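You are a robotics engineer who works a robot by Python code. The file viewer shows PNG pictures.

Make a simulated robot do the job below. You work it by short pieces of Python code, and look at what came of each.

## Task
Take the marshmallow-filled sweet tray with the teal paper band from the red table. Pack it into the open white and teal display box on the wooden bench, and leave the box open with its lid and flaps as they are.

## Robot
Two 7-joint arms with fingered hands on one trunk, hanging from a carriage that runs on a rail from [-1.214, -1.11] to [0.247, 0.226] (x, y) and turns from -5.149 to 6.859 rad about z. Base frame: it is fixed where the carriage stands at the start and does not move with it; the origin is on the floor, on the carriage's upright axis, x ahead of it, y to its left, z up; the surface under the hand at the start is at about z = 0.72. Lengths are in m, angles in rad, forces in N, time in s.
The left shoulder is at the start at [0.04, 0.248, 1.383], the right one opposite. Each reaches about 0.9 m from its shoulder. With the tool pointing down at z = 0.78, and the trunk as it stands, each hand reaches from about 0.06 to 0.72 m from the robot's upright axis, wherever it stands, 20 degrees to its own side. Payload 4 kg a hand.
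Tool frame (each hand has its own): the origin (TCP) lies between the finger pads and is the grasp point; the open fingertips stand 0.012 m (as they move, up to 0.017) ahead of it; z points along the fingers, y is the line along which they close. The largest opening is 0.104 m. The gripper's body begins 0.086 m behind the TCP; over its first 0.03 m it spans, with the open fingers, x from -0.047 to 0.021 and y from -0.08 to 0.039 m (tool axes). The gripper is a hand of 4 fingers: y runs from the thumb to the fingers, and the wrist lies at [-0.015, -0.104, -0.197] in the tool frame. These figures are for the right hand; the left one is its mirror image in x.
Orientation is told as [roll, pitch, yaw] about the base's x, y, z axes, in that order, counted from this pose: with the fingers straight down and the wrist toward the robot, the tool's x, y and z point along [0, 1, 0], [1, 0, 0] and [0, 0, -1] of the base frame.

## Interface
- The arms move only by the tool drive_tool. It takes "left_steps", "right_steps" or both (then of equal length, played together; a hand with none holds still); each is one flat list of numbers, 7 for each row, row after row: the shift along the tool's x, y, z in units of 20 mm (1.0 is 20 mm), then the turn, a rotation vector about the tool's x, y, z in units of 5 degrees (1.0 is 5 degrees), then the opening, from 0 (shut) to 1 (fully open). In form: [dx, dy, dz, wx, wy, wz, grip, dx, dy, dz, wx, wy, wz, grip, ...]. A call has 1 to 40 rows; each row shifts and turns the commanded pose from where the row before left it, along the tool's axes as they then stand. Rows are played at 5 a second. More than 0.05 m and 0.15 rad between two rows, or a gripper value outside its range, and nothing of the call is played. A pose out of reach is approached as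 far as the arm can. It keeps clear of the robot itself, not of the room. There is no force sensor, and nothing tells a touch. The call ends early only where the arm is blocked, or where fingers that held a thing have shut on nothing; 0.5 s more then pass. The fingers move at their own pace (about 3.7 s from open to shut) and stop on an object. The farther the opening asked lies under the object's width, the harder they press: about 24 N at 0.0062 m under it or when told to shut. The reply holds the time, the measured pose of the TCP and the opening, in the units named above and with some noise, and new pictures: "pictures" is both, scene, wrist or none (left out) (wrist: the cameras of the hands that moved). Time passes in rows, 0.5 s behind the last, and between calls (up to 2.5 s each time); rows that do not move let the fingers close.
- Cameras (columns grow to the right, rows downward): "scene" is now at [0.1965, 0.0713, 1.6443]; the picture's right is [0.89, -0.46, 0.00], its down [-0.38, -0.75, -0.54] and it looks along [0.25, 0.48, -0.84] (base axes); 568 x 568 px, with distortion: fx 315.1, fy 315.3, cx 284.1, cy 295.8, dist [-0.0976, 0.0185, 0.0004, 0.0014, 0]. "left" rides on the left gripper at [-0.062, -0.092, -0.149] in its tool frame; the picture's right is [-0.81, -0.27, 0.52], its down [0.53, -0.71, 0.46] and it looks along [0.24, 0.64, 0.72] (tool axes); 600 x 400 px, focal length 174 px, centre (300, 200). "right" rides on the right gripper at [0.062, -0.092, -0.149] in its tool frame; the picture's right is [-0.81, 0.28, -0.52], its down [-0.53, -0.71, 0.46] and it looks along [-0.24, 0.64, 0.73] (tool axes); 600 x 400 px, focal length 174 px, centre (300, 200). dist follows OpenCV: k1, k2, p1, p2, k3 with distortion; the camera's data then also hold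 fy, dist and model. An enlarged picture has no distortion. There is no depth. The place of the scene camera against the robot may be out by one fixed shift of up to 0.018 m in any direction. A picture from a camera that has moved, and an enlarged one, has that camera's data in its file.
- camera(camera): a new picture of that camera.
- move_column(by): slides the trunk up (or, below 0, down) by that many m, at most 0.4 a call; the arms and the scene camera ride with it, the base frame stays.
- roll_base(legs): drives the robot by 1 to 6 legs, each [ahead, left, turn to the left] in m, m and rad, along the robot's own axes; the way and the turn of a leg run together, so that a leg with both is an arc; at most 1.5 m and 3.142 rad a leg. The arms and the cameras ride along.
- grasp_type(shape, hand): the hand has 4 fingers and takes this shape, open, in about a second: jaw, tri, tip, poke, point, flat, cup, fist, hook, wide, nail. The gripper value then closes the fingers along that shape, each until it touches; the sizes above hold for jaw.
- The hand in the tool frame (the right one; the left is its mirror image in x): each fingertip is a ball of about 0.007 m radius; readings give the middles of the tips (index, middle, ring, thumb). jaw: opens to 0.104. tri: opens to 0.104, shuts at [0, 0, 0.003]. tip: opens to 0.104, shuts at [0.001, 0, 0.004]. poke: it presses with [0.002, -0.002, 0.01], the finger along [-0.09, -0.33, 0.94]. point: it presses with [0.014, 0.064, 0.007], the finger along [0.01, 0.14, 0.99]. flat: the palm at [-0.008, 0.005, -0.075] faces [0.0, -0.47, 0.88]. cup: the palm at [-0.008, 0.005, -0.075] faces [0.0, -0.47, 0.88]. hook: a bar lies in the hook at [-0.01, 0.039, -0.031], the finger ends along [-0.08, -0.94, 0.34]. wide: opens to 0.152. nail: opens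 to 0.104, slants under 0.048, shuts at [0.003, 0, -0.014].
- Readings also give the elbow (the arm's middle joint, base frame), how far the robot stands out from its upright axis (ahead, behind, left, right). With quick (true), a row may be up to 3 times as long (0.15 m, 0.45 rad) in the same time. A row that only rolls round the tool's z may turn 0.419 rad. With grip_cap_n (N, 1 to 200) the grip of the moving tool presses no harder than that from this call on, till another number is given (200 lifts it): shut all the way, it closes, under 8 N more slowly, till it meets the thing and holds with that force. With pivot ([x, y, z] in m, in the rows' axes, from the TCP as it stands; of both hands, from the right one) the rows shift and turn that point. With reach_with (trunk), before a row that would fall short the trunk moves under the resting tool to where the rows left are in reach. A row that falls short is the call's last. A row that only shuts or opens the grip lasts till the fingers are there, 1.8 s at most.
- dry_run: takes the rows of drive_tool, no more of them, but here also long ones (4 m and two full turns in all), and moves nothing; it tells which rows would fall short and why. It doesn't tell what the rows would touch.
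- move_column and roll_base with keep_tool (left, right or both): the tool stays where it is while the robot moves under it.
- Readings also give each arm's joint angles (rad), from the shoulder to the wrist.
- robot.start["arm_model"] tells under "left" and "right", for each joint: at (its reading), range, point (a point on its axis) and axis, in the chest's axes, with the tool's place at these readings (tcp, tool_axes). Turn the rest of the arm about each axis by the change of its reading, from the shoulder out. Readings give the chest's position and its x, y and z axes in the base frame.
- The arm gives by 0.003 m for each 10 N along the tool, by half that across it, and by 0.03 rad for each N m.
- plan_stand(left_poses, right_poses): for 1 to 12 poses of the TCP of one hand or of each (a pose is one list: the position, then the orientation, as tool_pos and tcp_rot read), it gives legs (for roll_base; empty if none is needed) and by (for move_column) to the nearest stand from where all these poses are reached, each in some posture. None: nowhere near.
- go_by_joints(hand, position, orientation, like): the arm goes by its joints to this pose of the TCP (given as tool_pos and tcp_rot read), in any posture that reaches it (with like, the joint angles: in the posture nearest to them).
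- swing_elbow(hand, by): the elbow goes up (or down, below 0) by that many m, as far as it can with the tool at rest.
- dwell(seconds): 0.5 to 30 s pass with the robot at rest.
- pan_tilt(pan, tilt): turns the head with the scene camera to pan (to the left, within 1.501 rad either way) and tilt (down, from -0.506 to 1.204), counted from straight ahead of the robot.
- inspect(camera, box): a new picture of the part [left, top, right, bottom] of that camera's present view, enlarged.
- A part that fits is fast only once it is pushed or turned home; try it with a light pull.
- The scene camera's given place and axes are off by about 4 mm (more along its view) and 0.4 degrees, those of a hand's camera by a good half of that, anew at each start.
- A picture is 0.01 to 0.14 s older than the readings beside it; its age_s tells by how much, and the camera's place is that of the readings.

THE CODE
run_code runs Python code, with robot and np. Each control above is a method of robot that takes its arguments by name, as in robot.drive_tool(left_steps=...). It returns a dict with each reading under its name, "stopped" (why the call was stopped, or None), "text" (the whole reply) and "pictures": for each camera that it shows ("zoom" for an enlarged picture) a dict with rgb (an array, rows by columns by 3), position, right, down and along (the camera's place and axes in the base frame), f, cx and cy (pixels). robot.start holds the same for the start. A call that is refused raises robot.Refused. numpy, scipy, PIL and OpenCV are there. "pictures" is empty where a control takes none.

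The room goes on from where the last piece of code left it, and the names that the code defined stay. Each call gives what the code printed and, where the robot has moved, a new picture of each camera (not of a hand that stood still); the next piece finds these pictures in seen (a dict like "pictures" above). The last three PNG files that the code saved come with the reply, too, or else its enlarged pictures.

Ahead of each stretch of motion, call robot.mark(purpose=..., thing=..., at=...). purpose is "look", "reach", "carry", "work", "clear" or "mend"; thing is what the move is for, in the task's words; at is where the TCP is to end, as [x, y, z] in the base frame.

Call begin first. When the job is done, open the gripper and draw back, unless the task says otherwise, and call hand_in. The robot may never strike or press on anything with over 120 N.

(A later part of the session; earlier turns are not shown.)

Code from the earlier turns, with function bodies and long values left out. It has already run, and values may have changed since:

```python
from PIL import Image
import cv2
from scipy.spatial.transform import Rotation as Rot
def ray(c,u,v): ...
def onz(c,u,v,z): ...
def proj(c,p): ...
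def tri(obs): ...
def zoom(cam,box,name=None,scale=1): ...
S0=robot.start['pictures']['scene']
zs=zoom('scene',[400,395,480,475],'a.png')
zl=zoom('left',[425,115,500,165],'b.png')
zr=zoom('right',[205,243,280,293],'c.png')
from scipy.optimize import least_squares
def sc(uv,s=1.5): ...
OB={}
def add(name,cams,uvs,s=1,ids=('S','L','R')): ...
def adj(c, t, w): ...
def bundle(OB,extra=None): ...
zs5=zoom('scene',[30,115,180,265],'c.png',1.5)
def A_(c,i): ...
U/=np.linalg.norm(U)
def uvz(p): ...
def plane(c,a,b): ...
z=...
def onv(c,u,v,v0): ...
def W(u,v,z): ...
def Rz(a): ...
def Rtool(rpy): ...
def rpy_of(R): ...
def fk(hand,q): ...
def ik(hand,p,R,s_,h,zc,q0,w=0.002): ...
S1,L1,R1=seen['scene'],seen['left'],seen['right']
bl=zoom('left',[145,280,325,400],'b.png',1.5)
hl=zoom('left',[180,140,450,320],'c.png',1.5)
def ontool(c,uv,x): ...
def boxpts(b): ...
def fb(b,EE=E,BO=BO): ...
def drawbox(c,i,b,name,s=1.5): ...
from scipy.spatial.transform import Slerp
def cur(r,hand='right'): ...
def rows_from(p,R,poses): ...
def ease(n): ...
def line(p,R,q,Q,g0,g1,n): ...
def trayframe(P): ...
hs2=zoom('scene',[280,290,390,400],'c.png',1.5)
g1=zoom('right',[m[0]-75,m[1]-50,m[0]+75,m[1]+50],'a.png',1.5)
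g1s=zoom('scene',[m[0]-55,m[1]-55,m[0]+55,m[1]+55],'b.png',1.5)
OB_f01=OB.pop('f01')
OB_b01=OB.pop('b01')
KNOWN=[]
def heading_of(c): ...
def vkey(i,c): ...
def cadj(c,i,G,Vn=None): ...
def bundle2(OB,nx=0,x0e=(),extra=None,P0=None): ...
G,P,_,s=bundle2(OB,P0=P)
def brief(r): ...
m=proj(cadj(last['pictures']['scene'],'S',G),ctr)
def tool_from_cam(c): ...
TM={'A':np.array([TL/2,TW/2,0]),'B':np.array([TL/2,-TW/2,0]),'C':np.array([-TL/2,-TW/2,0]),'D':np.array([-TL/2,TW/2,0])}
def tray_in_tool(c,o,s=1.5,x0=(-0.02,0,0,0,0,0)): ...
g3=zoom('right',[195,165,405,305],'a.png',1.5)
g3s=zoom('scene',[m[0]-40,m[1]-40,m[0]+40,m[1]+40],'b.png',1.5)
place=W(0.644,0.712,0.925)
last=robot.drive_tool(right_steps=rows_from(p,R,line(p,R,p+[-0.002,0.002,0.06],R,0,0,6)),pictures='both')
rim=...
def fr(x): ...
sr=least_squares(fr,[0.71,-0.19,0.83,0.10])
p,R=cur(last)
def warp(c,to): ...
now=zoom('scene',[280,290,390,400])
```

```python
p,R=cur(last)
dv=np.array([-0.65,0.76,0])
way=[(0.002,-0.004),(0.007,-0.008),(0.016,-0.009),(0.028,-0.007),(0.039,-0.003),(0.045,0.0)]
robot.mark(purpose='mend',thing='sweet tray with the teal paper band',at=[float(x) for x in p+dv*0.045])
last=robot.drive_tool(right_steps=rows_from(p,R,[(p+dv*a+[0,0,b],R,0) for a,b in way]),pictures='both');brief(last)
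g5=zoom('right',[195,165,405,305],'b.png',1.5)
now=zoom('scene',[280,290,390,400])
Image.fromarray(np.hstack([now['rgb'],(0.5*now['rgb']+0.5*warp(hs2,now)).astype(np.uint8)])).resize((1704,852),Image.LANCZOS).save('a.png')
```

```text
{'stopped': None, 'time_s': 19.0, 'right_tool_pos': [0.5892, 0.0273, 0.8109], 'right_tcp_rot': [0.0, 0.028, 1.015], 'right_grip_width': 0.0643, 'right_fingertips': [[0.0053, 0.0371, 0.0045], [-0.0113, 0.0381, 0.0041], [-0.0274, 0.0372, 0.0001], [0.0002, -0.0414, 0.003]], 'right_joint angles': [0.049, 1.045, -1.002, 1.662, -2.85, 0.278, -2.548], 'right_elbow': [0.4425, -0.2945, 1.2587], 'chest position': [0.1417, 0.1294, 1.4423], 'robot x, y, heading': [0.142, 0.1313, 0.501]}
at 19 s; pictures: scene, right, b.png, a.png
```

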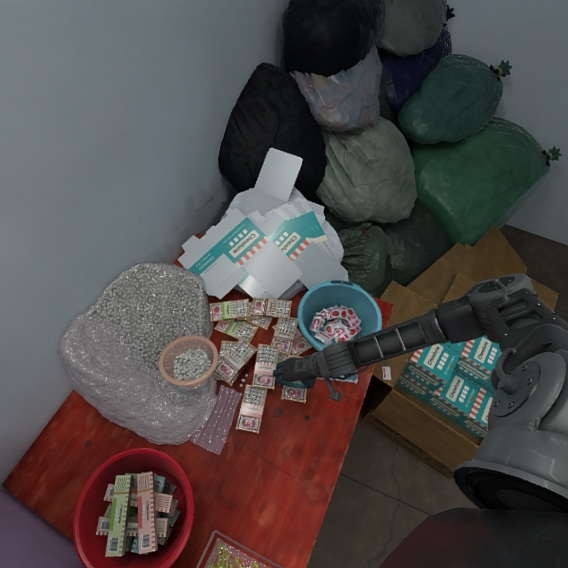

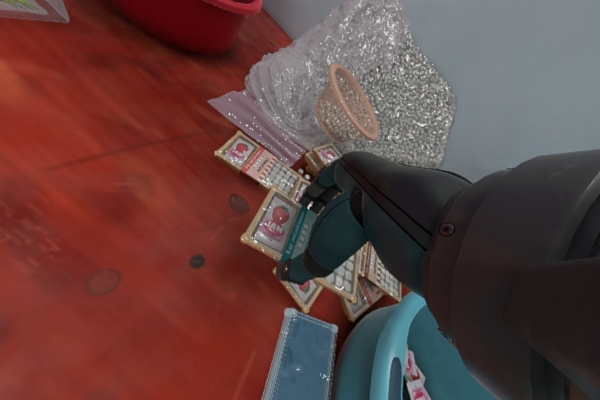

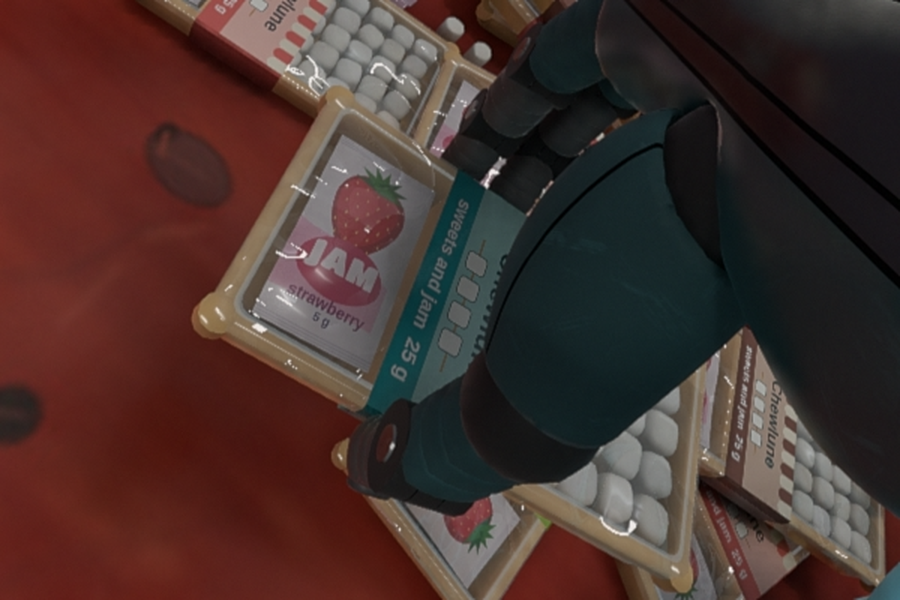

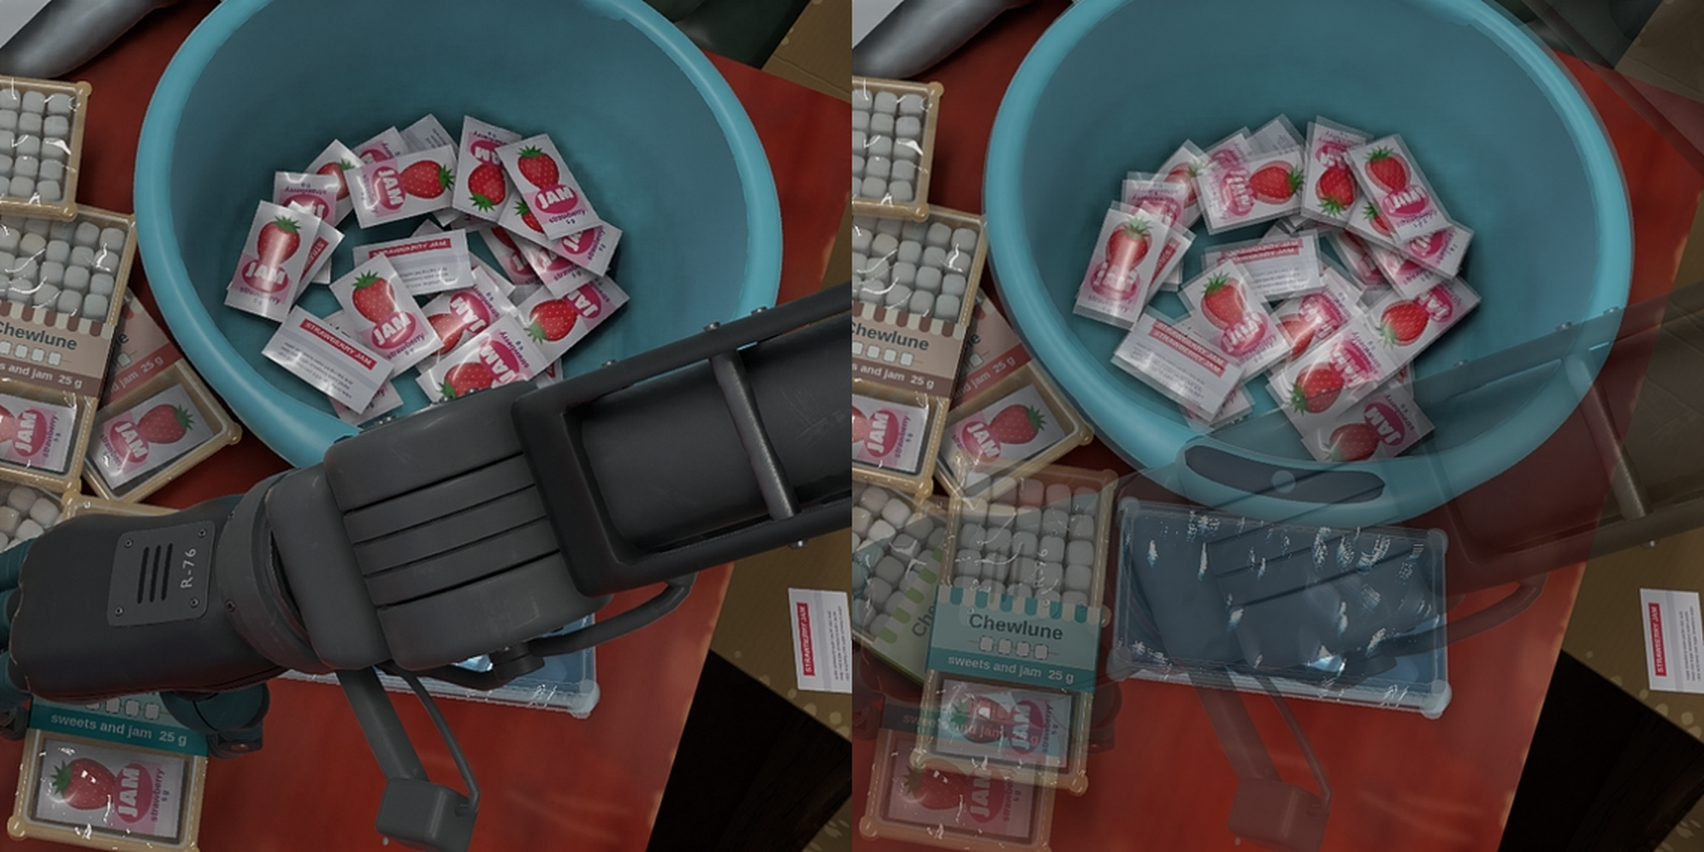

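```python
def smooth(x): x=np.clip(x,0,1);return x*x*(3-2*x)
p,R=cur(last)
HF=2.68
ch=np.array(last['chest position'])
pc=np.array([ch[0],ch[1],0])+Rz(0.5)@np.array([0.42,-0.42,1.30]);Rc=Rtool([0,0.03,0.5+2.312-HF])
sl=Slerp([0,1],Rot.from_matrix([R,Rc]))
poses=[]
for a in ease(20):
    b=smooth((a-0.1)/0.9);q=p+(pc-p)*np.array([b,b,a]);poses.append((q,sl(b).as_matrix(),0))
rows=rows_from(p,R,poses);print(np.abs(np.array(rows).reshape(-1,7)).max(0))
print(robot.dry_run(right_steps=rows)['text'])
q=np.array(last['right_joint angles'])
for k,(a,b,g) in enumerate(poses):
    q,e,pts=ik('right',a,b,0.192,0.497,1.4424,q)
    if k%3==1: print(q,round(e,4),uvz(pts[3]))
p1=U*0.33+Rz(HF)@np.array([0.42,-0.42,1.30]);print(uvz(p1))
Rp=Rtool([0,0.35,2.312])
for k,(a,b,g) in enumerate(line(p1,Rtool([0,0,2.312]),W(0.644,0.705,1.13),Rp,0,0,6)+line(W(0.644,0.705,1.13),Rp,W(0.644,0.705,0.925),Rp,0,0,6)):
    q,e,pts=ik('right',a,b,0.33,HF,1.4424,q)
    if k%2==1: print(q,round(e,4),uvz(pts[3]),uvz(pts[5]))
```

```text
[0.7171 0.386  1.6758 0.0024 0.0332 1.1445 0.    ]
every row is in reach
right fingertips at the last pose, as now bent (base frame): [[0.747, -0.028, 1.295], [0.75, -0.044, 1.295], [0.752, -0.06, 1.299], [0.669, -0.044, 1.299]]
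[ 0.0224  1.0765 -0.9693  1.7189 -2.8379  0.3016 -2.5539] 0.0 [ 0.1257 -0.5212  1.2666]
[ 0.0001  1.2496 -0.9077  1.9565 -2.8026  0.4001 -2.4706] 0.0 [ 0.1169 -0.5465  1.3169]
[-0.0024  1.5098 -0.7912  2.2045 -2.767   0.5331 -2.1655] 0.0 [ 0.114  -0.5688  1.4007]
[ 0.1209  1.7687 -0.7104  2.3474 -2.5532  0.6627 -1.9105] 0.0 [ 0.1105 -0.5675  1.489 ]
[ 0.25    1.9576 -0.5596  2.3744 -2.1681  0.7987 -1.8672] 0.0 [ 0.0957 -0.5479  1.5528]
[ 0.3383  2.0552 -0.4279  2.3405 -1.8704  0.9032 -1.9493] 0.0 [ 0.0808 -0.5302  1.5836]
[ 0.3723  2.0809 -0.386   2.3247 -1.7734  0.9368 -2.0023] 0.0 [ 0.0747 -0.5243  1.5909]
[0.5705 0.5431 1.3   ]
[ 0.1556  1.9123 -0.2961  2.1111 -1.8092  0.95   -2.1328] 0.0 [0.8303 0.2506 1.5459] [0.6078 0.5091 1.4557]
[ 0.4619  1.2918 -0.4041  1.6866 -2.0285  1.3477 -2.5383] 0.0 [0.8097 0.3035 1.3646] [0.6396 0.6114 1.3923]
[ 0.6422  1.0905 -0.4989  1.3499 -2.0991  1.3977 -2.748 ] 0.0 [0.7663 0.3392 1.3281] [0.659  0.6745 1.3511]
[ 0.5799  1.0392 -0.5268  1.2768 -2.1323  1.2782 -2.7626] 0.0 [0.7577 0.3363 1.3083] [0.659  0.6745 1.289 ]
[ 0.5455  0.924  -0.5723  1.0958 -2.184   1.1112 -2.8199] 0.0 [0.7324 0.3381 1.2773] [0.659  0.6745 1.2003]
[ 0.5595  0.8276 -0.5985  0.9232 -2.2061  1.0027 -2.8883] 0.0 [0.7069 0.3437 1.259 ] [0.659  0.6745 1.1461]
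at 19 s; pictures: scene
```

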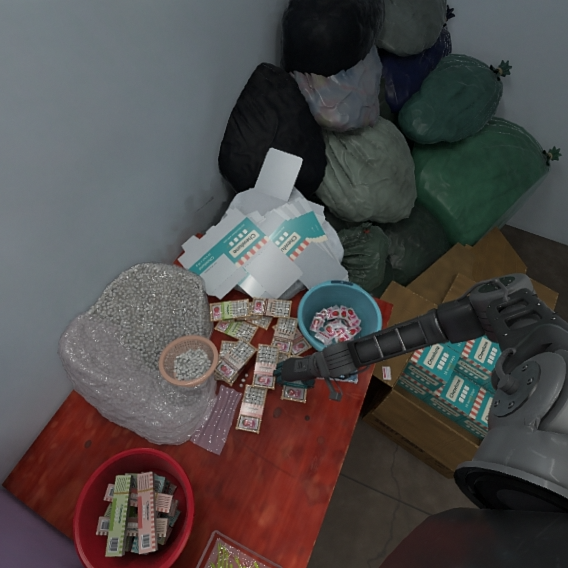

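```python
pt,res=tri([(cadj(L1,'L',G),275,126),(cadj(S1,'S',G),427,192),(cadj(R1,'R',G),152,97),(cadj(S0,'S',G),282,102)]);print('divider top corner',uvz(pt),res)
robot.mark(purpose='carry',thing='sweet tray with the teal paper band',at=[float(x) for x in place])
last=robot.drive_tool(right_steps=rows,pictures='both');print(last['text'])
```

```text
divider top corner [1.0932 0.2565 1.2006] [0.0026, 0.0018, 0.0038, 0.0005]
time_s: 23.2
left_tool_pos: [0.2433, 0.6972, 1.3063]
left_tcp_rot: [0.001, 0.0, 0.496]
left_grip_width: 0.1035
left_shape: jaw
left_fingertips: [[-0.0062, 0.0583, 0.0025], [0.0109, 0.0588, 0.004], [0.0278, 0.0598, 0.0], [-0.0006, -0.0597, 0.0025]]
left_joint angles: [-0.464, 0.976, 0.977, 2.367, 1.251, -1.611, 0.269]
left_elbow: [-0.125, 0.5881, 1.2912]
right_tool_pos: [0.7098, -0.0379, 1.3021]
right_tcp_rot: [0.001, 0.026, 0.137]
right_grip_width: 0.0639
right_shape: jaw
right_fingertips: [[0.0053, 0.0371, 0.0045], [-0.0113, 0.0381, 0.0041], [-0.0274, 0.0372, 0.0001], [0.0002, -0.0414, 0.003]]
right_joint angles: [0.342, 2.122, -0.375, 2.327, -1.759, 0.892, -1.993]
right_elbow: [0.4044, -0.33, 1.6019]
right joints allow a turn about the tool's z of: [5.585, -0.524]
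trunk travel left (down, up): [-0.565, 0.198]
robot x, y, heading: [0.142, 0.1313, 0.501]
stands out: [0.486, 0.098, 0.604, 0.612]
chest position: [0.1416, 0.1295, 1.4424]
chest axes: [[0.8791, 0.4766, 0.0], [-0.4766, 0.8791, 0.0], [0.0, 0.0, 1.0]]
head pan, tilt: [-0.899, 0.998]
at 23 s; pictures: scene, right
```

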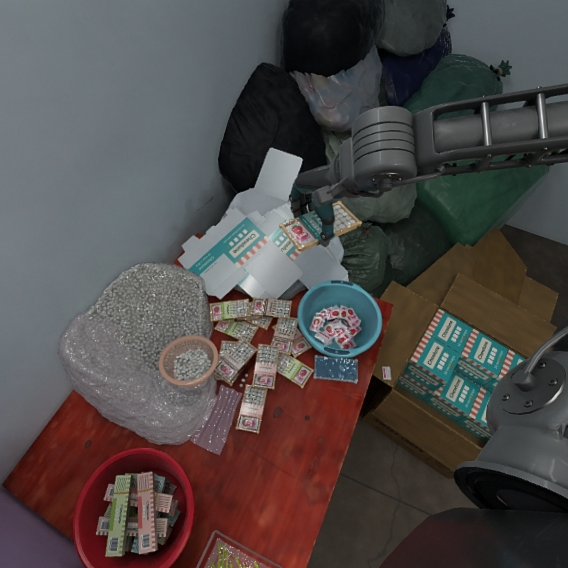

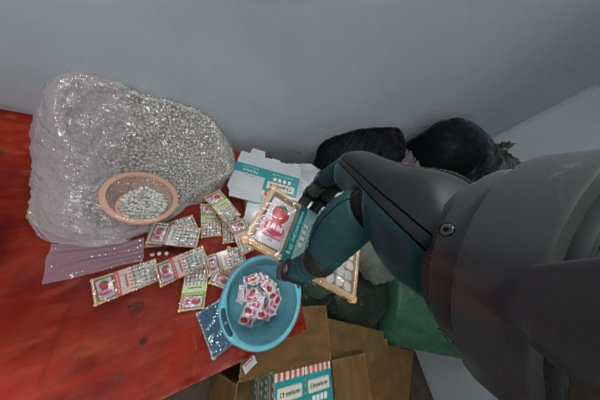

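```python
carry_read=last
h6=zoom('scene',[270,165,370,265],'c.png',1.5)
th=HF-0.5;d=0.134/(np.sin(th/2)/(th/2));a=0.7407-0.5-th/2
last=robot.roll_base(legs=[[d*np.cos(a),d*np.sin(a),th]]);print(last['text'])
S2=last['pictures']['scene'];S2['heading']=last['robot x, y, heading'][2]
bc=W(0.663,0.716,1.0)
print(proj(S2,bc))
```

```text
time_s: 28.8
left_tool_pos: [-0.2846, -0.021, 1.3066]
left_tcp_rot: [0.0, -0.001, 2.679]
left_grip_width: 0.1035
left_shape: jaw
left_fingertips: [[-0.0062, 0.0583, 0.0025], [0.0109, 0.0588, 0.004], [0.0278, 0.0598, 0.0], [-0.0006, -0.0597, 0.0025]]
left_joint angles: [-0.464, 0.974, 0.977, 2.367, 1.251, -1.611, 0.269]
left_elbow: [0.0162, -0.2665, 1.29]
right_tool_pos: [0.0499, 0.7809, 1.3005]
right_tcp_rot: [0.001, 0.028, 2.317]
right_grip_width: 0.0641
right_shape: jaw
right_fingertips: [[0.0053, 0.0371, 0.0045], [-0.0113, 0.0381, 0.0041], [-0.0278, 0.0377, -0.0001], [0.0002, -0.0414, 0.003]]
right_joint angles: [0.34, 2.122, -0.375, 2.327, -1.759, 0.892, -1.993]
right_elbow: [0.4646, 0.7015, 1.6025]
trunk travel left (down, up): [-0.564, 0.199]
robot x, y, heading: [0.2405, 0.2184, 2.673]
stands out: [0.486, 0.098, 0.603, 0.612]
chest position: [0.2403, 0.2205, 1.4424]
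chest axes: [[-0.8949, 0.4462, 0.0003], [-0.4462, -0.8949, 0.0], [0.0002, -0.0002, 1.0]]
head pan, tilt: [-0.899, 0.998]
cut short: leg 1
[302.5644 251.3636]
at 29 s; pictures: scene, right, left, c.png
```

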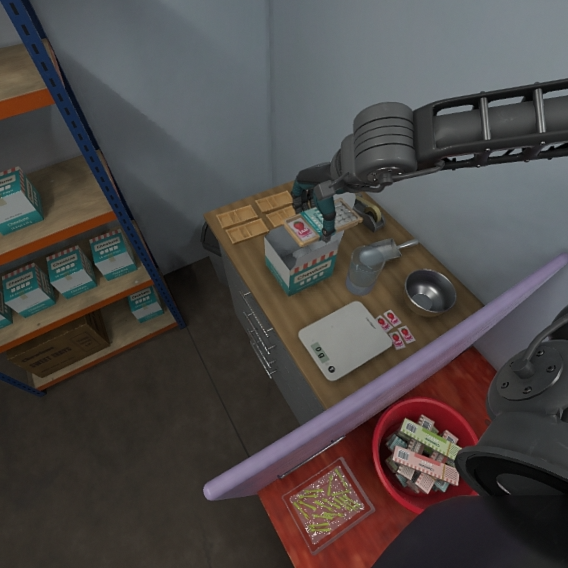

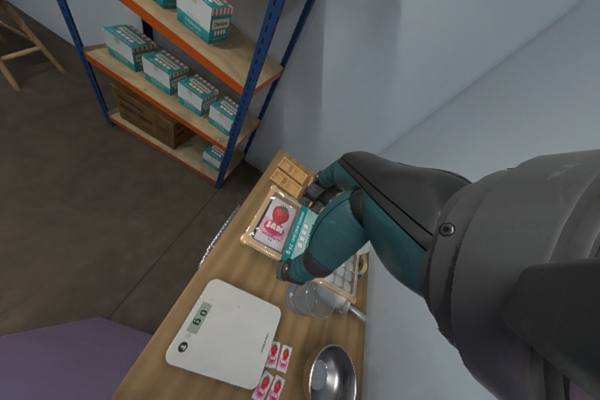

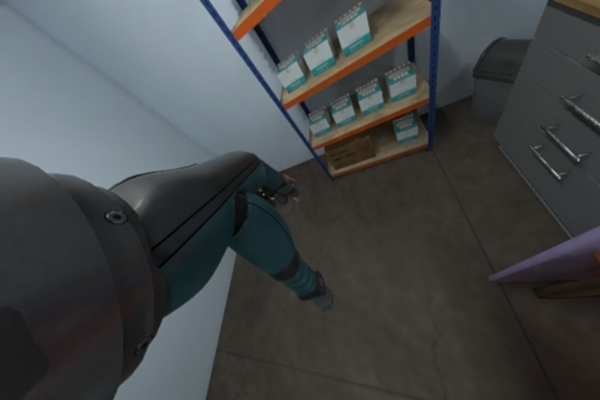

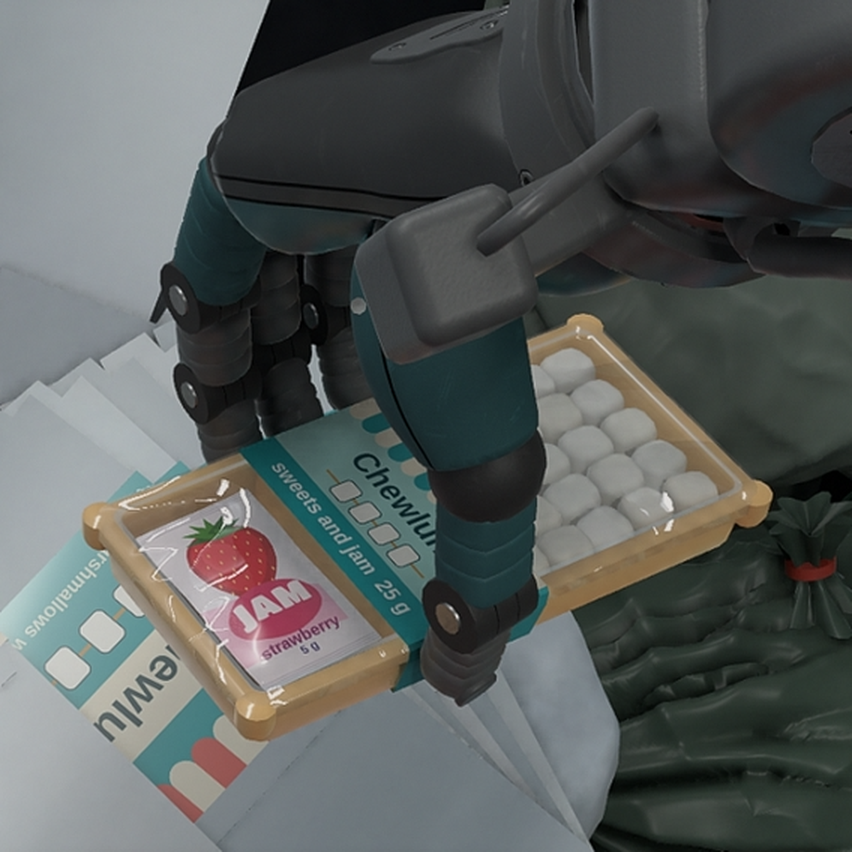

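```python
turn_read=last
def zs_(box,name=None,s=1.5):
    z=zoom('scene',box,name,s);z['heading']=2.679;return z
b3=zs_([250,200,350,300],'a.png')
b3b=zs_([290,270,430,410],'b.png')
r3=zoom('right',[140,265,342,400],'c.png',1.5)
```

```text
at 29 s; pictures: a.png, b.png, c.png
```

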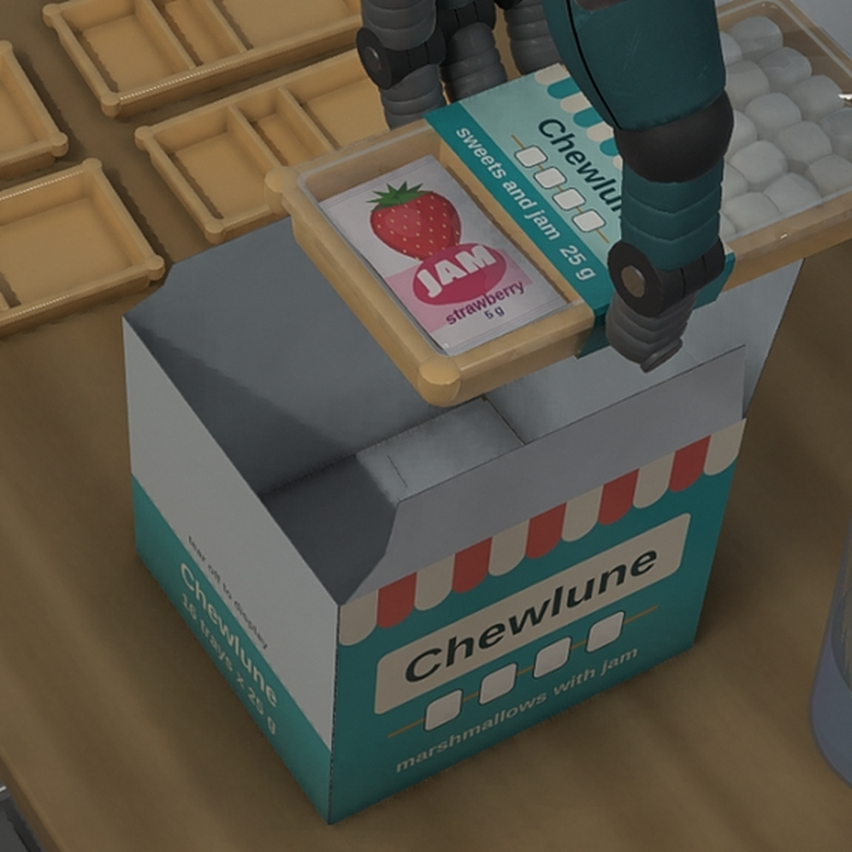

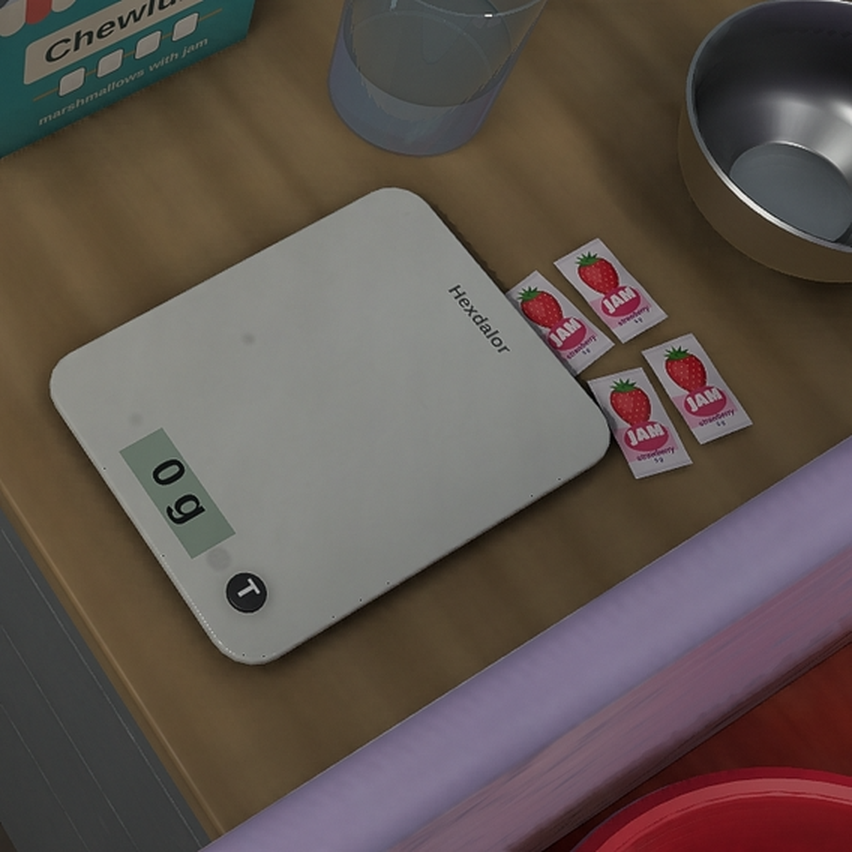

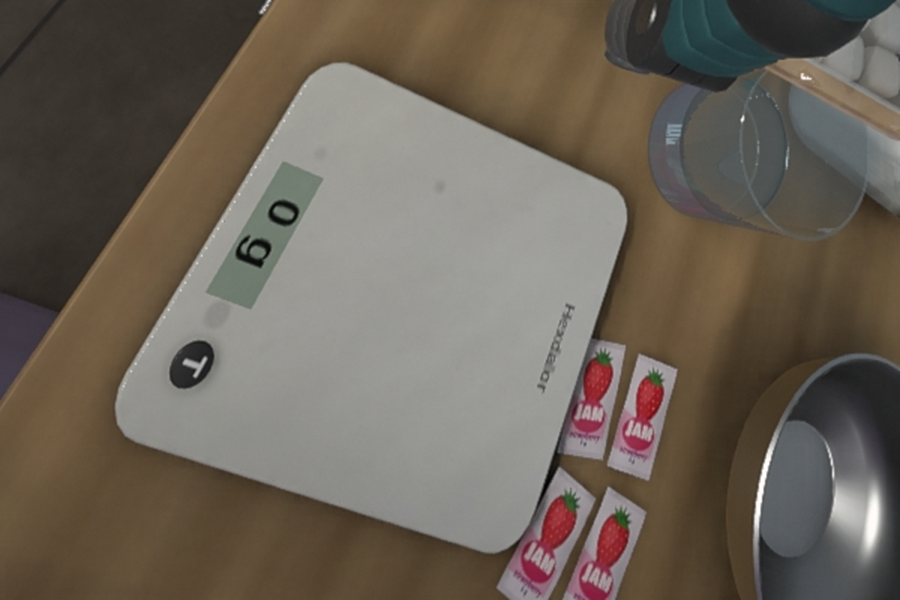

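```python
r3['sig']=0.0012
cc=(b3b,hl,r3)
add('s1a',cc,[(554,262),(473,404),(638,353)],1.5)
add('s1b',cc,[(597,238),(458,381),(678,368)],1.5)
add('s1c',cc,[(668,316),(495,348),(648,481)],1.5)
add('s1d',cc,[(622,343),(511,371),(607,465)],1.5)
add('d1',cc,[(120,452),None,(283,161)],1.5)
add('d2',cc,[(162,428),None,(323,178)],1.5)
add('d3',cc,[(235,534),None,(250,309)],1.5)
add('d4',cc,[(191,559),None,(206,294)],1.5)
add('spot',cc,[(249,339),None,(440,186)],1.5)
add('T',cc,[(246,592),None,(192,364)],1.5)
BO={k:list(OB.pop(k)) for k in ['b00','b10','t00','t10','t01','t11','f00','f10','f11']}
BO['f01']=list(OB_f01);BO['b01']=list(OB_b01)
for k,uv in dict(b00=(330,824),b10=(693,645),b01=(137,551),t00=(339,605),t10=(746,418),t01=(123,317),f00=(399,502),f10=(745,345),f01=(172,266)).items(): BO[k].append(('S',b3,sc(uv)))
BO.pop('t11')
xt,_=tray_in_tool(g5,dict(A=(338,100),B=(215,317),C=(680,576)));print('tray in tool',xt)
TT={k:xt[:3]+Rot.from_rotvec(xt[3:]).apply(TM[k]) for k in TM}
p,R=tool_from_cam(r3);print(p,rpy_of(R))
for k,uv in dict(A=(284,183),B=(440,376)).items(): KNOWN.append(('S',b3,sc(uv),p+R@TT[k],0.0015))
p,R=tool_from_cam(carry_read['pictures']['right'])
for k,uv in dict(A=(102,520),B=(256,711),C=(754,497),D=(585,330)).items(): KNOWN.append(('S',h6,sc(uv),p+R@TT[k],0.002))
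def extra(PP,b,ca):
    d=boxpts(b);r=[]
    for k in BO:
        for i,c,uv in BO[k]: r.append((proj(ca(c,i),d[k])-uv)/c['f']/(c.get('sig',0.0008)*(2 if k[0]=='f' else 1)))
    r.append(np.array([(PP[k][2]-b[2]-0.0015)/0.001 for k in ('s1a','s1b','s1c','s1d')]))
    return r
G,P,bx,s=bundle2(OB,x0e=[0.584,0.644,0.9,0,0.159,0.145,0.13,0.045,0.1,1.3,0.02,0.008],extra=extra,P0=P)
print({k:G[k] for k in ('S','L','R','shift')},s.cost,len(s.fun)-len(s.x));print(bx)
print(np.sqrt(np.diag(np.linalg.inv(s.jac.T@s.jac)))[-12:])
d=boxpts(bx)
for k in BO:
    for i,c,uv in BO[k]: print(k,i,(proj(cadj(c,i,G),d[k])-uv)/c['f']*1000)
for i,c,uv,pt,sg in KNOWN: print('known',(proj(cadj(c,i,G),pt)-uv)/c['f']*np.linalg.norm(pt-c['position'])*1000)
A_=lambda c,i:cadj(c,i,G)
drawbox(b3,'S',bx,'a.png');drawbox(bl,'L',bx,'b.png');drawbox(zs5,'S',bx,'c.png')
```

```text
tray in tool [-0.0182 -0.0014 -0.0011 -0.0138  0.0259  0.0068]
[0.0503 0.7813 1.2993] [-0.0017  0.0282  2.3195]
{'S': array([-0.0015,  0.0072, -0.0048,  0.0017,  0.0099, -0.0066]), 'L': array([ 0.0005, -0.0002,  0.0026, -0.0039, -0.0037,  0.0048]), 'R': array([ 0.0002, -0.0021, -0.0017, -0.0044, -0.0002, -0.0022]), 'shift': array([ 0.0004, -0.0028,  0.0034])} 308.5979310174721 233
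[ 0.5821  0.6434  0.9037 -0.0024  0.1595  0.1412  0.1282  0.0258  0.0212
  1.3244  0.0184  0.0015]
[0.0013 0.0017 0.0025 0.0029 0.0007 0.0009 0.0006 0.0032 0.1239 0.2551
 0.0021 0.0018]
b00 S [-0.5353 -0.5828]
b00 L [ 0.2656 -1.2512]
b00 S [-0.7721 -0.8665]
b00 S [-1.0587 -0.9535]
b10 S [-0.434   0.5918]
b10 L [0.8212 0.2063]
b10 S [ 0.1194 -0.0806]
b10 S [-0.4081 -0.5284]
t00 S [-1.4369 -0.349 ]
t00 L [-1.048   2.2392]
t00 S [-0.9605  0.1263]
t10 S [-0.5092 -0.4128]
t10 L [-1.9521 -0.4835]
t10 S [-0.3849 -0.487 ]
t01 S [1.9191 1.7926]
t01 S [2.7225 0.7322]
t01 S [1.1332 1.0251]
f00 S [ 1.2702 12.8449]
f00 L [26.6553 -7.3859]
f00 S [-3.3492 11.7622]
f10 S [8.3382 8.7506]
f10 L [ 18.8074 -19.0121]
f10 S [3.5764 8.3288]
f11 S [-4.1461 -7.3516]
f11 L [-18.4634   5.4538]
f01 S [-10.0891  -5.315 ]
f01 S [-12.8975  -9.2955]
b01 S [ 1.2466 -1.3362]
b01 S [1.0015 0.5054]
known [0.5055 1.0699]
known [-0.1382  0.5345]
known [ 0.3729 -0.7765]
known [0.2379 0.0384]
known [-1.5755  1.141 ]
known [-0.5936  1.247 ]
known [ 0.0867 -1.2841]
known [ 0.7141 -1.3883]
known [ 0.5876 -0.8757]
known [-0.0691 -0.9287]
at 29 s; pictures: a.png, b.png, c.png
```

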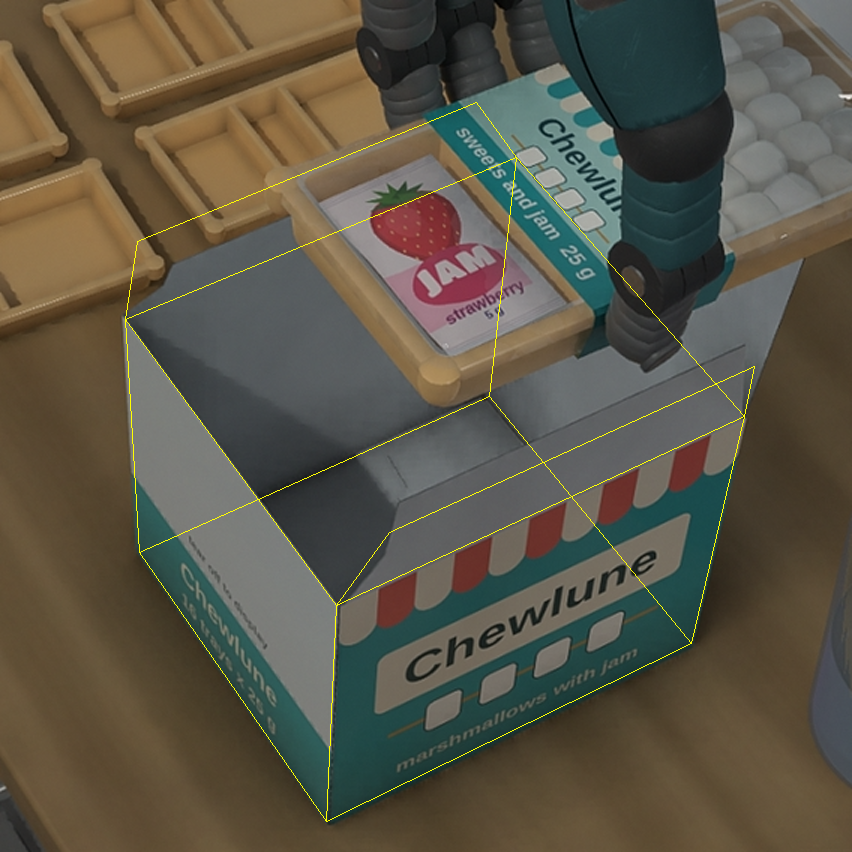

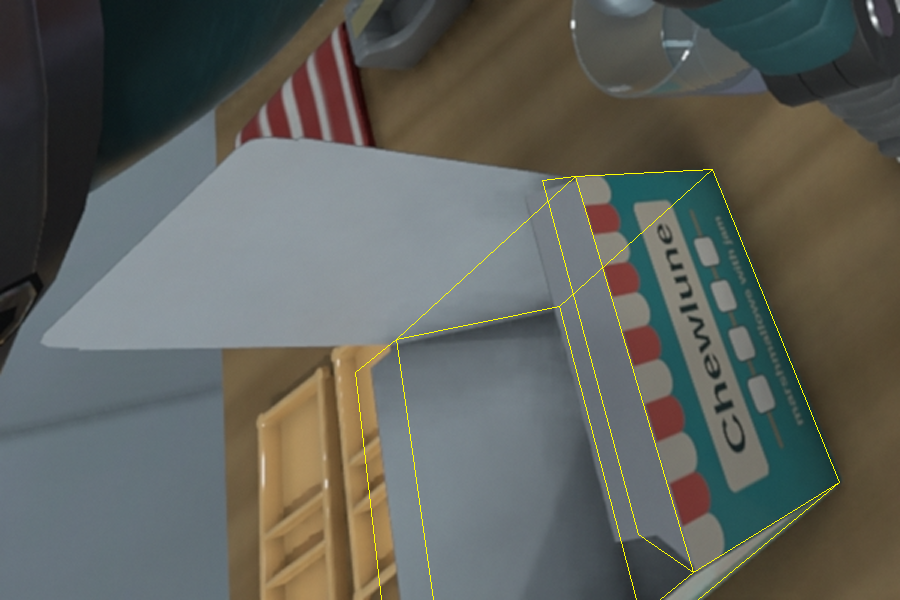

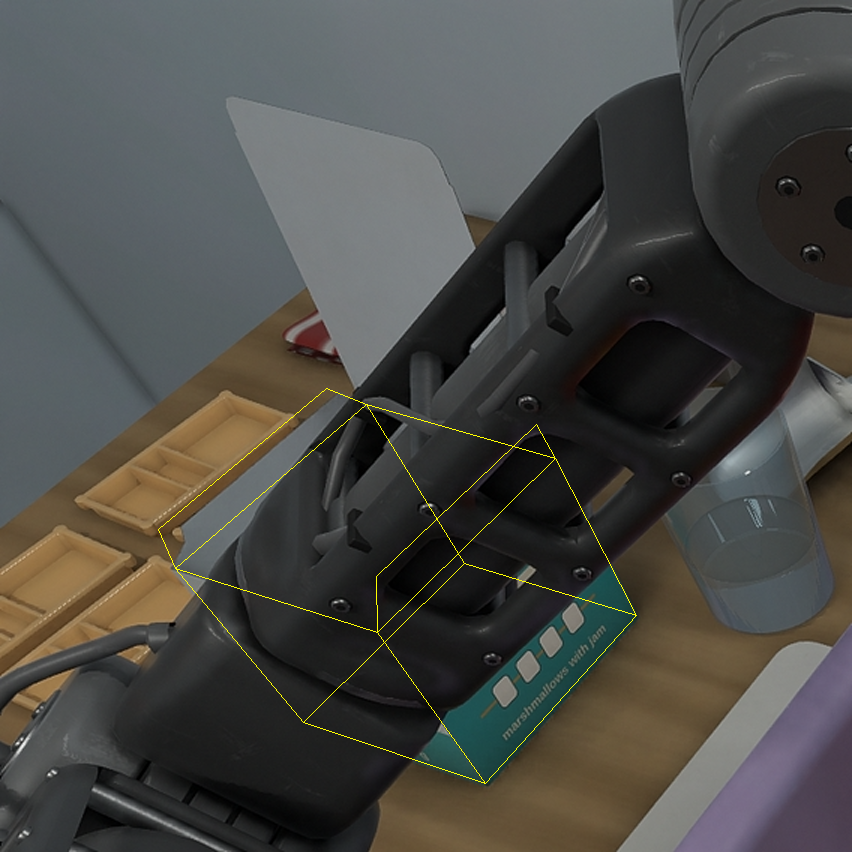

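```python
FO={k:BO.pop(k) for k in ['f00','f10','f01','f11']}
FO['f01'].append(('S',zs5,sc((183,526))));FO['f11'].append(('S',zs5,sc((338,394))))
G,P,bx,s=bundle2(OB,x0e=bx,extra=lambda PP,b,ca:extra(PP,b,ca)+[b[7:]-np.array([0.044,0.1,0,0.019,0.01])],P0=P)
print({k:G[k] for k in ('S','L','R','shift')},s.cost,len(s.fun)-len(s.x));print(bx)
d=boxpts(bx)
for k in BO: print(k,uvz(d[k]),[np.round((proj(cadj(c,i,G),d[k])-uv)/c['f']*1000,1) for i,c,uv in BO[k]])
FP={}
for k in FO:
    FP[k],res=tri([(cadj(c,i,G),*uv) for i,c,uv in FO[k]]);print(k,uvz(FP[k]),res)
print('lid',uvz(P['lid1']))
b4=zs_([260,220,300,260],'a.png')
Image.fromarray(zs5['rgb'][230:410,90:270]).resize((900,900),Image.LANCZOS).save('b.png')
```

```text
{'S': array([-0.0016,  0.0061, -0.0042,  0.0004,  0.0105, -0.0065]), 'L': array([ 0.0002,  0.0009,  0.0036, -0.0026, -0.0029,  0.0035]), 'R': array([ 0.    , -0.0018, -0.0014, -0.0043,  0.0002, -0.0022]), 'shift': array([ 0.0002, -0.0024,  0.0033])} 102.0687359057081 218
[ 0.5829  0.6429  0.9019  0.0004  0.1594  0.1441  0.128   0.044   0.1
 -0.0229  0.019   0.01  ]
b00 [0.5829 0.6429 0.9019] [array([ 0. , -0.4]), array([ 0.6, -1.6]), array([-0.1, -0.8]), array([-0.4, -0.3])]
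b10 [0.7423 0.643  0.9019] [array([-0.3,  0.5]), array([0.7, 0.5]), array([ 0.2, -0.1]), array([-0.3, -0.2])]
t00 [0.5829 0.6429 1.0299] [array([-0.7,  0.2]), array([-0. ,  0.7]), array([-0.2,  1.2])]
t10 [0.7423 0.643  1.0299] [array([-0.3, -0.2]), array([-1.5, -0.8]), array([-0.3,  0.2])]
t01 [0.5828 0.7871 1.0299] [array([0.6, 0.7]), array([0.5, 0.5]), array([-0.1,  0.1])]
b01 [0.5828 0.7871 0.9019] [array([-0.1, -2.7]), array([-0.1, -0.7])]
f00 [0.6027 0.6415 1.0718] [0.0004, 0.0007, 0.0005]
f10 [0.7325 0.6409 1.0726] [0.0002, 0.0005, 0.0004]
f01 [0.6024 0.7861 1.0455] [0.0002, 0.0002, 0.0005]
f11 [0.7349 0.7913 1.0414] [0.0006, 0.0004, 0.0004]
lid [0.7595 0.7695 1.2118]
at 29 s; pictures: a.png, b.png
```

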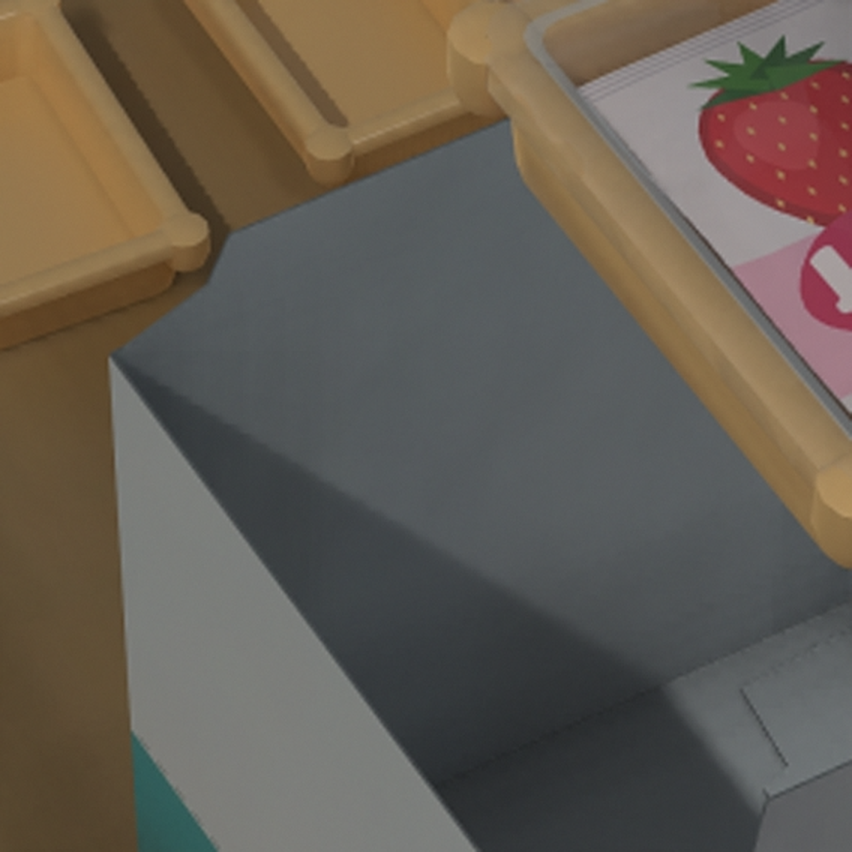

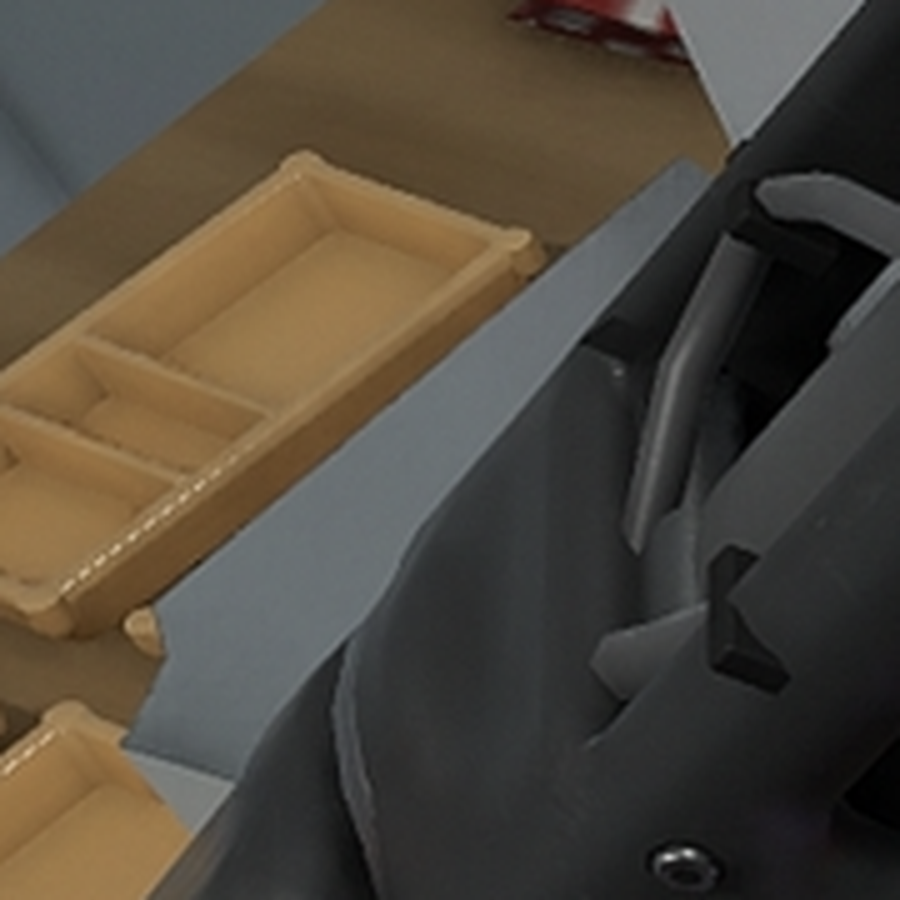

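```python
def intool(c,i,ref):
    p,R=tool_from_cam(ref);d=dict(cadj(c,i,G))
    d['position']=R.T@(d['position']-p)
    for k in ('right','down','along'): d[k]=R.T@d[k]
    return d
t6=intool(h6,'S',carry_read['pictures']['right']);t3=intool(g3s,'S',g3);t5=intool(g5,'R',g5)
for n,o in dict(iPIP=[(178,299),(264,484),(520,55)],iDIP=[(188,394),(272,502),(468,110)],thIP=[(448,617),(583,523),(388,443)],A=[(102,520),(304,625),(338,100)],B=[(256,711),(520,660),(215,317)]).items():
    print(n,*tri([(c,*sc(uv)) for c,uv in zip((t6,t3,t5),o)]))
def onx(c,uv,x):
    o,d=ray(c,*sc(uv));return o+d*(x-o[0])/d[0]
print('view dir',ray(t3,*sc((231,409)))[1])
for z in (-0.04,-0.045,-0.05): print('midPIP',onz(t3,*sc((231,409)),z),'outer',onz(t3,*sc((208,390)),z),'ring outer',onz(t3,*sc((240,315)),z))
print('knuckle',onz(t3,*sc((297,350)),-0.078))
pre_t=intool(g1s,'S',g1)
for n,o in dict(s1=[(451,248),(449,259)],s2=[(443,313),(438,344)]).items(): pass
# hand outline (y,z,r) in the tool frame
def outline(op):
    return np.array([(0.038+op,0.004,0.007),(0.050+op*0.8,-0.016,0.008),(0.054+op*0.45,-0.043,0.0085),(0.032,-0.078,0.012),(0.02,-0.1,0.005),
     (-0.0414-op,0.003,0.0075),(-0.043-op*.6,-0.021,0.009),(-0.036-op*.3,-0.056,0.012),(-0.059,-0.106,0),(-0.080,-0.108,0),(-0.09,-0.121,0),(-0.10,-0.135,0),(-0.112,-0.151,0),(-0.104,-0.197,0.042),(-0.103,-0.162,0.02),
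     (-0.037,0,0),(0.035,0,0),(0.031,0.0125,0),(-0.034,0.0125,0)])
for deg in (12,15,18,20,22,25,30):
    t=np.radians(deg);res=[]
    for op in (0,0.004):
        o=outline(op);y=o[:,0]*np.cos(t)-o[:,1]*np.sin(t);h=-o[:,1]*np.cos(t)-o[:,0]*np.sin(t)
        z0=0.904-(h-o[:,2]).min();inb=(z0+h-o[:,2])<1.078
        lo=(y-o[:,2])[inb].min();hi=(y+o[:,2])[inb].max();res+=[lo,hi,hi-lo]
    print(deg,np.array(res),'tcp z',round(z0,4),'tray edges over floor',np.round(z0+h[-2:]-0.904,4))
```

```text
iPIP [ 0.0193  0.0462 -0.0382] [0.001, 0.0028, 0.002]
iDIP [ 0.0174  0.0445 -0.0137] [0.0006, 0.0016, 0.001]
thIP [ 0.0118 -0.0457 -0.0202] [0.0008, 0.0022, 0.0016]
A [ 0.048   0.0309 -0.0029] [0.0009, 0.0021, 0.0016]
B [ 0.048  -0.032   0.0005] [0.0007, 0.0019, 0.0012]
view dir [-0.3328  0.0638  0.9409]
midPIP [ 0.0024  0.059  -0.04  ] outer [-0.0022  0.0665 -0.04  ] ring outer [-0.0262  0.0608 -0.04  ]
midPIP [ 0.0042  0.0587 -0.045 ] outer [-0.0004  0.0661 -0.045 ] ring outer [-0.0242  0.0604 -0.045 ]
midPIP [ 0.006   0.0584 -0.05  ] outer [ 0.0014  0.0657 -0.05  ] ring outer [-0.0223  0.0601 -0.05  ]
knuckle [-0.0037  0.0408 -0.078 ]
12 [-0.0697  0.0703  0.14   -0.0697  0.072   0.1418] tcp z 0.9236 tray edges over floor [0.001  0.0145]
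15 [-0.0556  0.0718  0.1274 -0.0556  0.0735  0.1291] tcp z 0.9257 tray edges over floor [0.0016 0.0185]
18 [-0.0482  0.0731  0.1213 -0.0516  0.0749  0.1265] tcp z 0.9278 tray edges over floor [0.0023 0.0224]
20 [-0.0474  0.074   0.1214 -0.0512  0.0756  0.1268] tcp z 0.9291 tray edges over floor [0.0028 0.025 ]
22 [-0.047   0.0747  0.1217 -0.0507  0.0763  0.1271] tcp z 0.9304 tray edges over floor [0.0032 0.0276]
25 [-0.0463  0.0756  0.1219 -0.0499  0.0772  0.1272] tcp z 0.9324 tray edges over floor [0.0039 0.0314]
30 [-0.0449  0.0787  0.1236 -0.0483  0.0787  0.127 ] tcp z 0.9355 tray edges over floor [0.0051 0.0376]
at 29 s; pictures: none, as the robot has not moved
```

```python
YAW=0.7407+np.pi/2;TILT=np.radians(16.5)
Rp=Rtool([0,TILT,YAW]);print(Rp)
place=W(0.6446,0.702,0.927)
robot.mark(purpose='carry',thing='sweet tray with the teal paper band',at=[float(x) for x in place])
p,R=cur(last);p=(p+tool_from_cam(r3)[0])/2
hov=W(0.643,0.702,1.105)
sl=Slerp([0,1],Rot.from_matrix([R,Rp]));poses=[]
mid=np.array([hov[0],hov[1],1.22])
for a in ease(14):
    a=min(a,1);poses.append(((1-a)**2*p+2*a*(1-a)*mid+a*a*hov,sl(a).as_matrix(),0))
rows=rows_from(p,R,poses)
chk=robot.dry_run(right_steps=rows_from(p,R,poses+line(hov,Rp,place,Rp,0,0,10)))['text'];print(chk)
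if 'every row is in reach' in chk:
    last=robot.drive_tool(right_steps=rows,pictures='both');brief(last)
    print(uvz(np.array(last['right_tool_pos'])),uvz(np.array(last['right_elbow'])))
    r5=zoom('right',[150,140,435,330+0],'a.png',1.5)
    b5=zs_([250,195,355,300],'b.png')
    p,R=tool_from_cam(r5);print(uvz(p),rpy_of(R))
```

```text
[[-0.738  -0.647   0.1917]
 [-0.6748  0.7076 -0.2096]
 [ 0.     -0.284  -0.9588]]
every row is in reach
right fingertips at the last pose, as now bent (base frame): [[-0.027, 0.975, 0.912], [-0.016, 0.987, 0.912], [-0.004, 0.999, 0.916], [0.028, 0.923, 0.936]]
{'stopped': None, 'time_s': 32.7, 'right_tool_pos': [0.0001, 0.953, 1.106], 'right_tcp_rot': [-0.005, 0.283, 2.318], 'right_grip_width': 0.0641, 'right_fingertips': [[0.0053, 0.0371, 0.0045], [-0.0113, 0.0381, 0.0041], [-0.0272, 0.0383, 0.0002], [0.0002, -0.0414, 0.003]], 'right_joint angles': [-0.993, 2.08, 0.361, 1.4, -1.337, 0.654, -2.595], 'right_elbow': [0.2979, 0.7777, 1.5097], 'chest position': [0.2404, 0.2203, 1.4424], 'robot x, y, heading': [0.2406, 0.2183, 2.673]}
[0.6432 0.7032 1.106 ] [0.7447 0.3729 1.5097]
[0.6412 0.7033 1.1056] [-0.0055  0.2848  2.3161]
at 33 s; pictures: scene, right, a.png, b.png
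```

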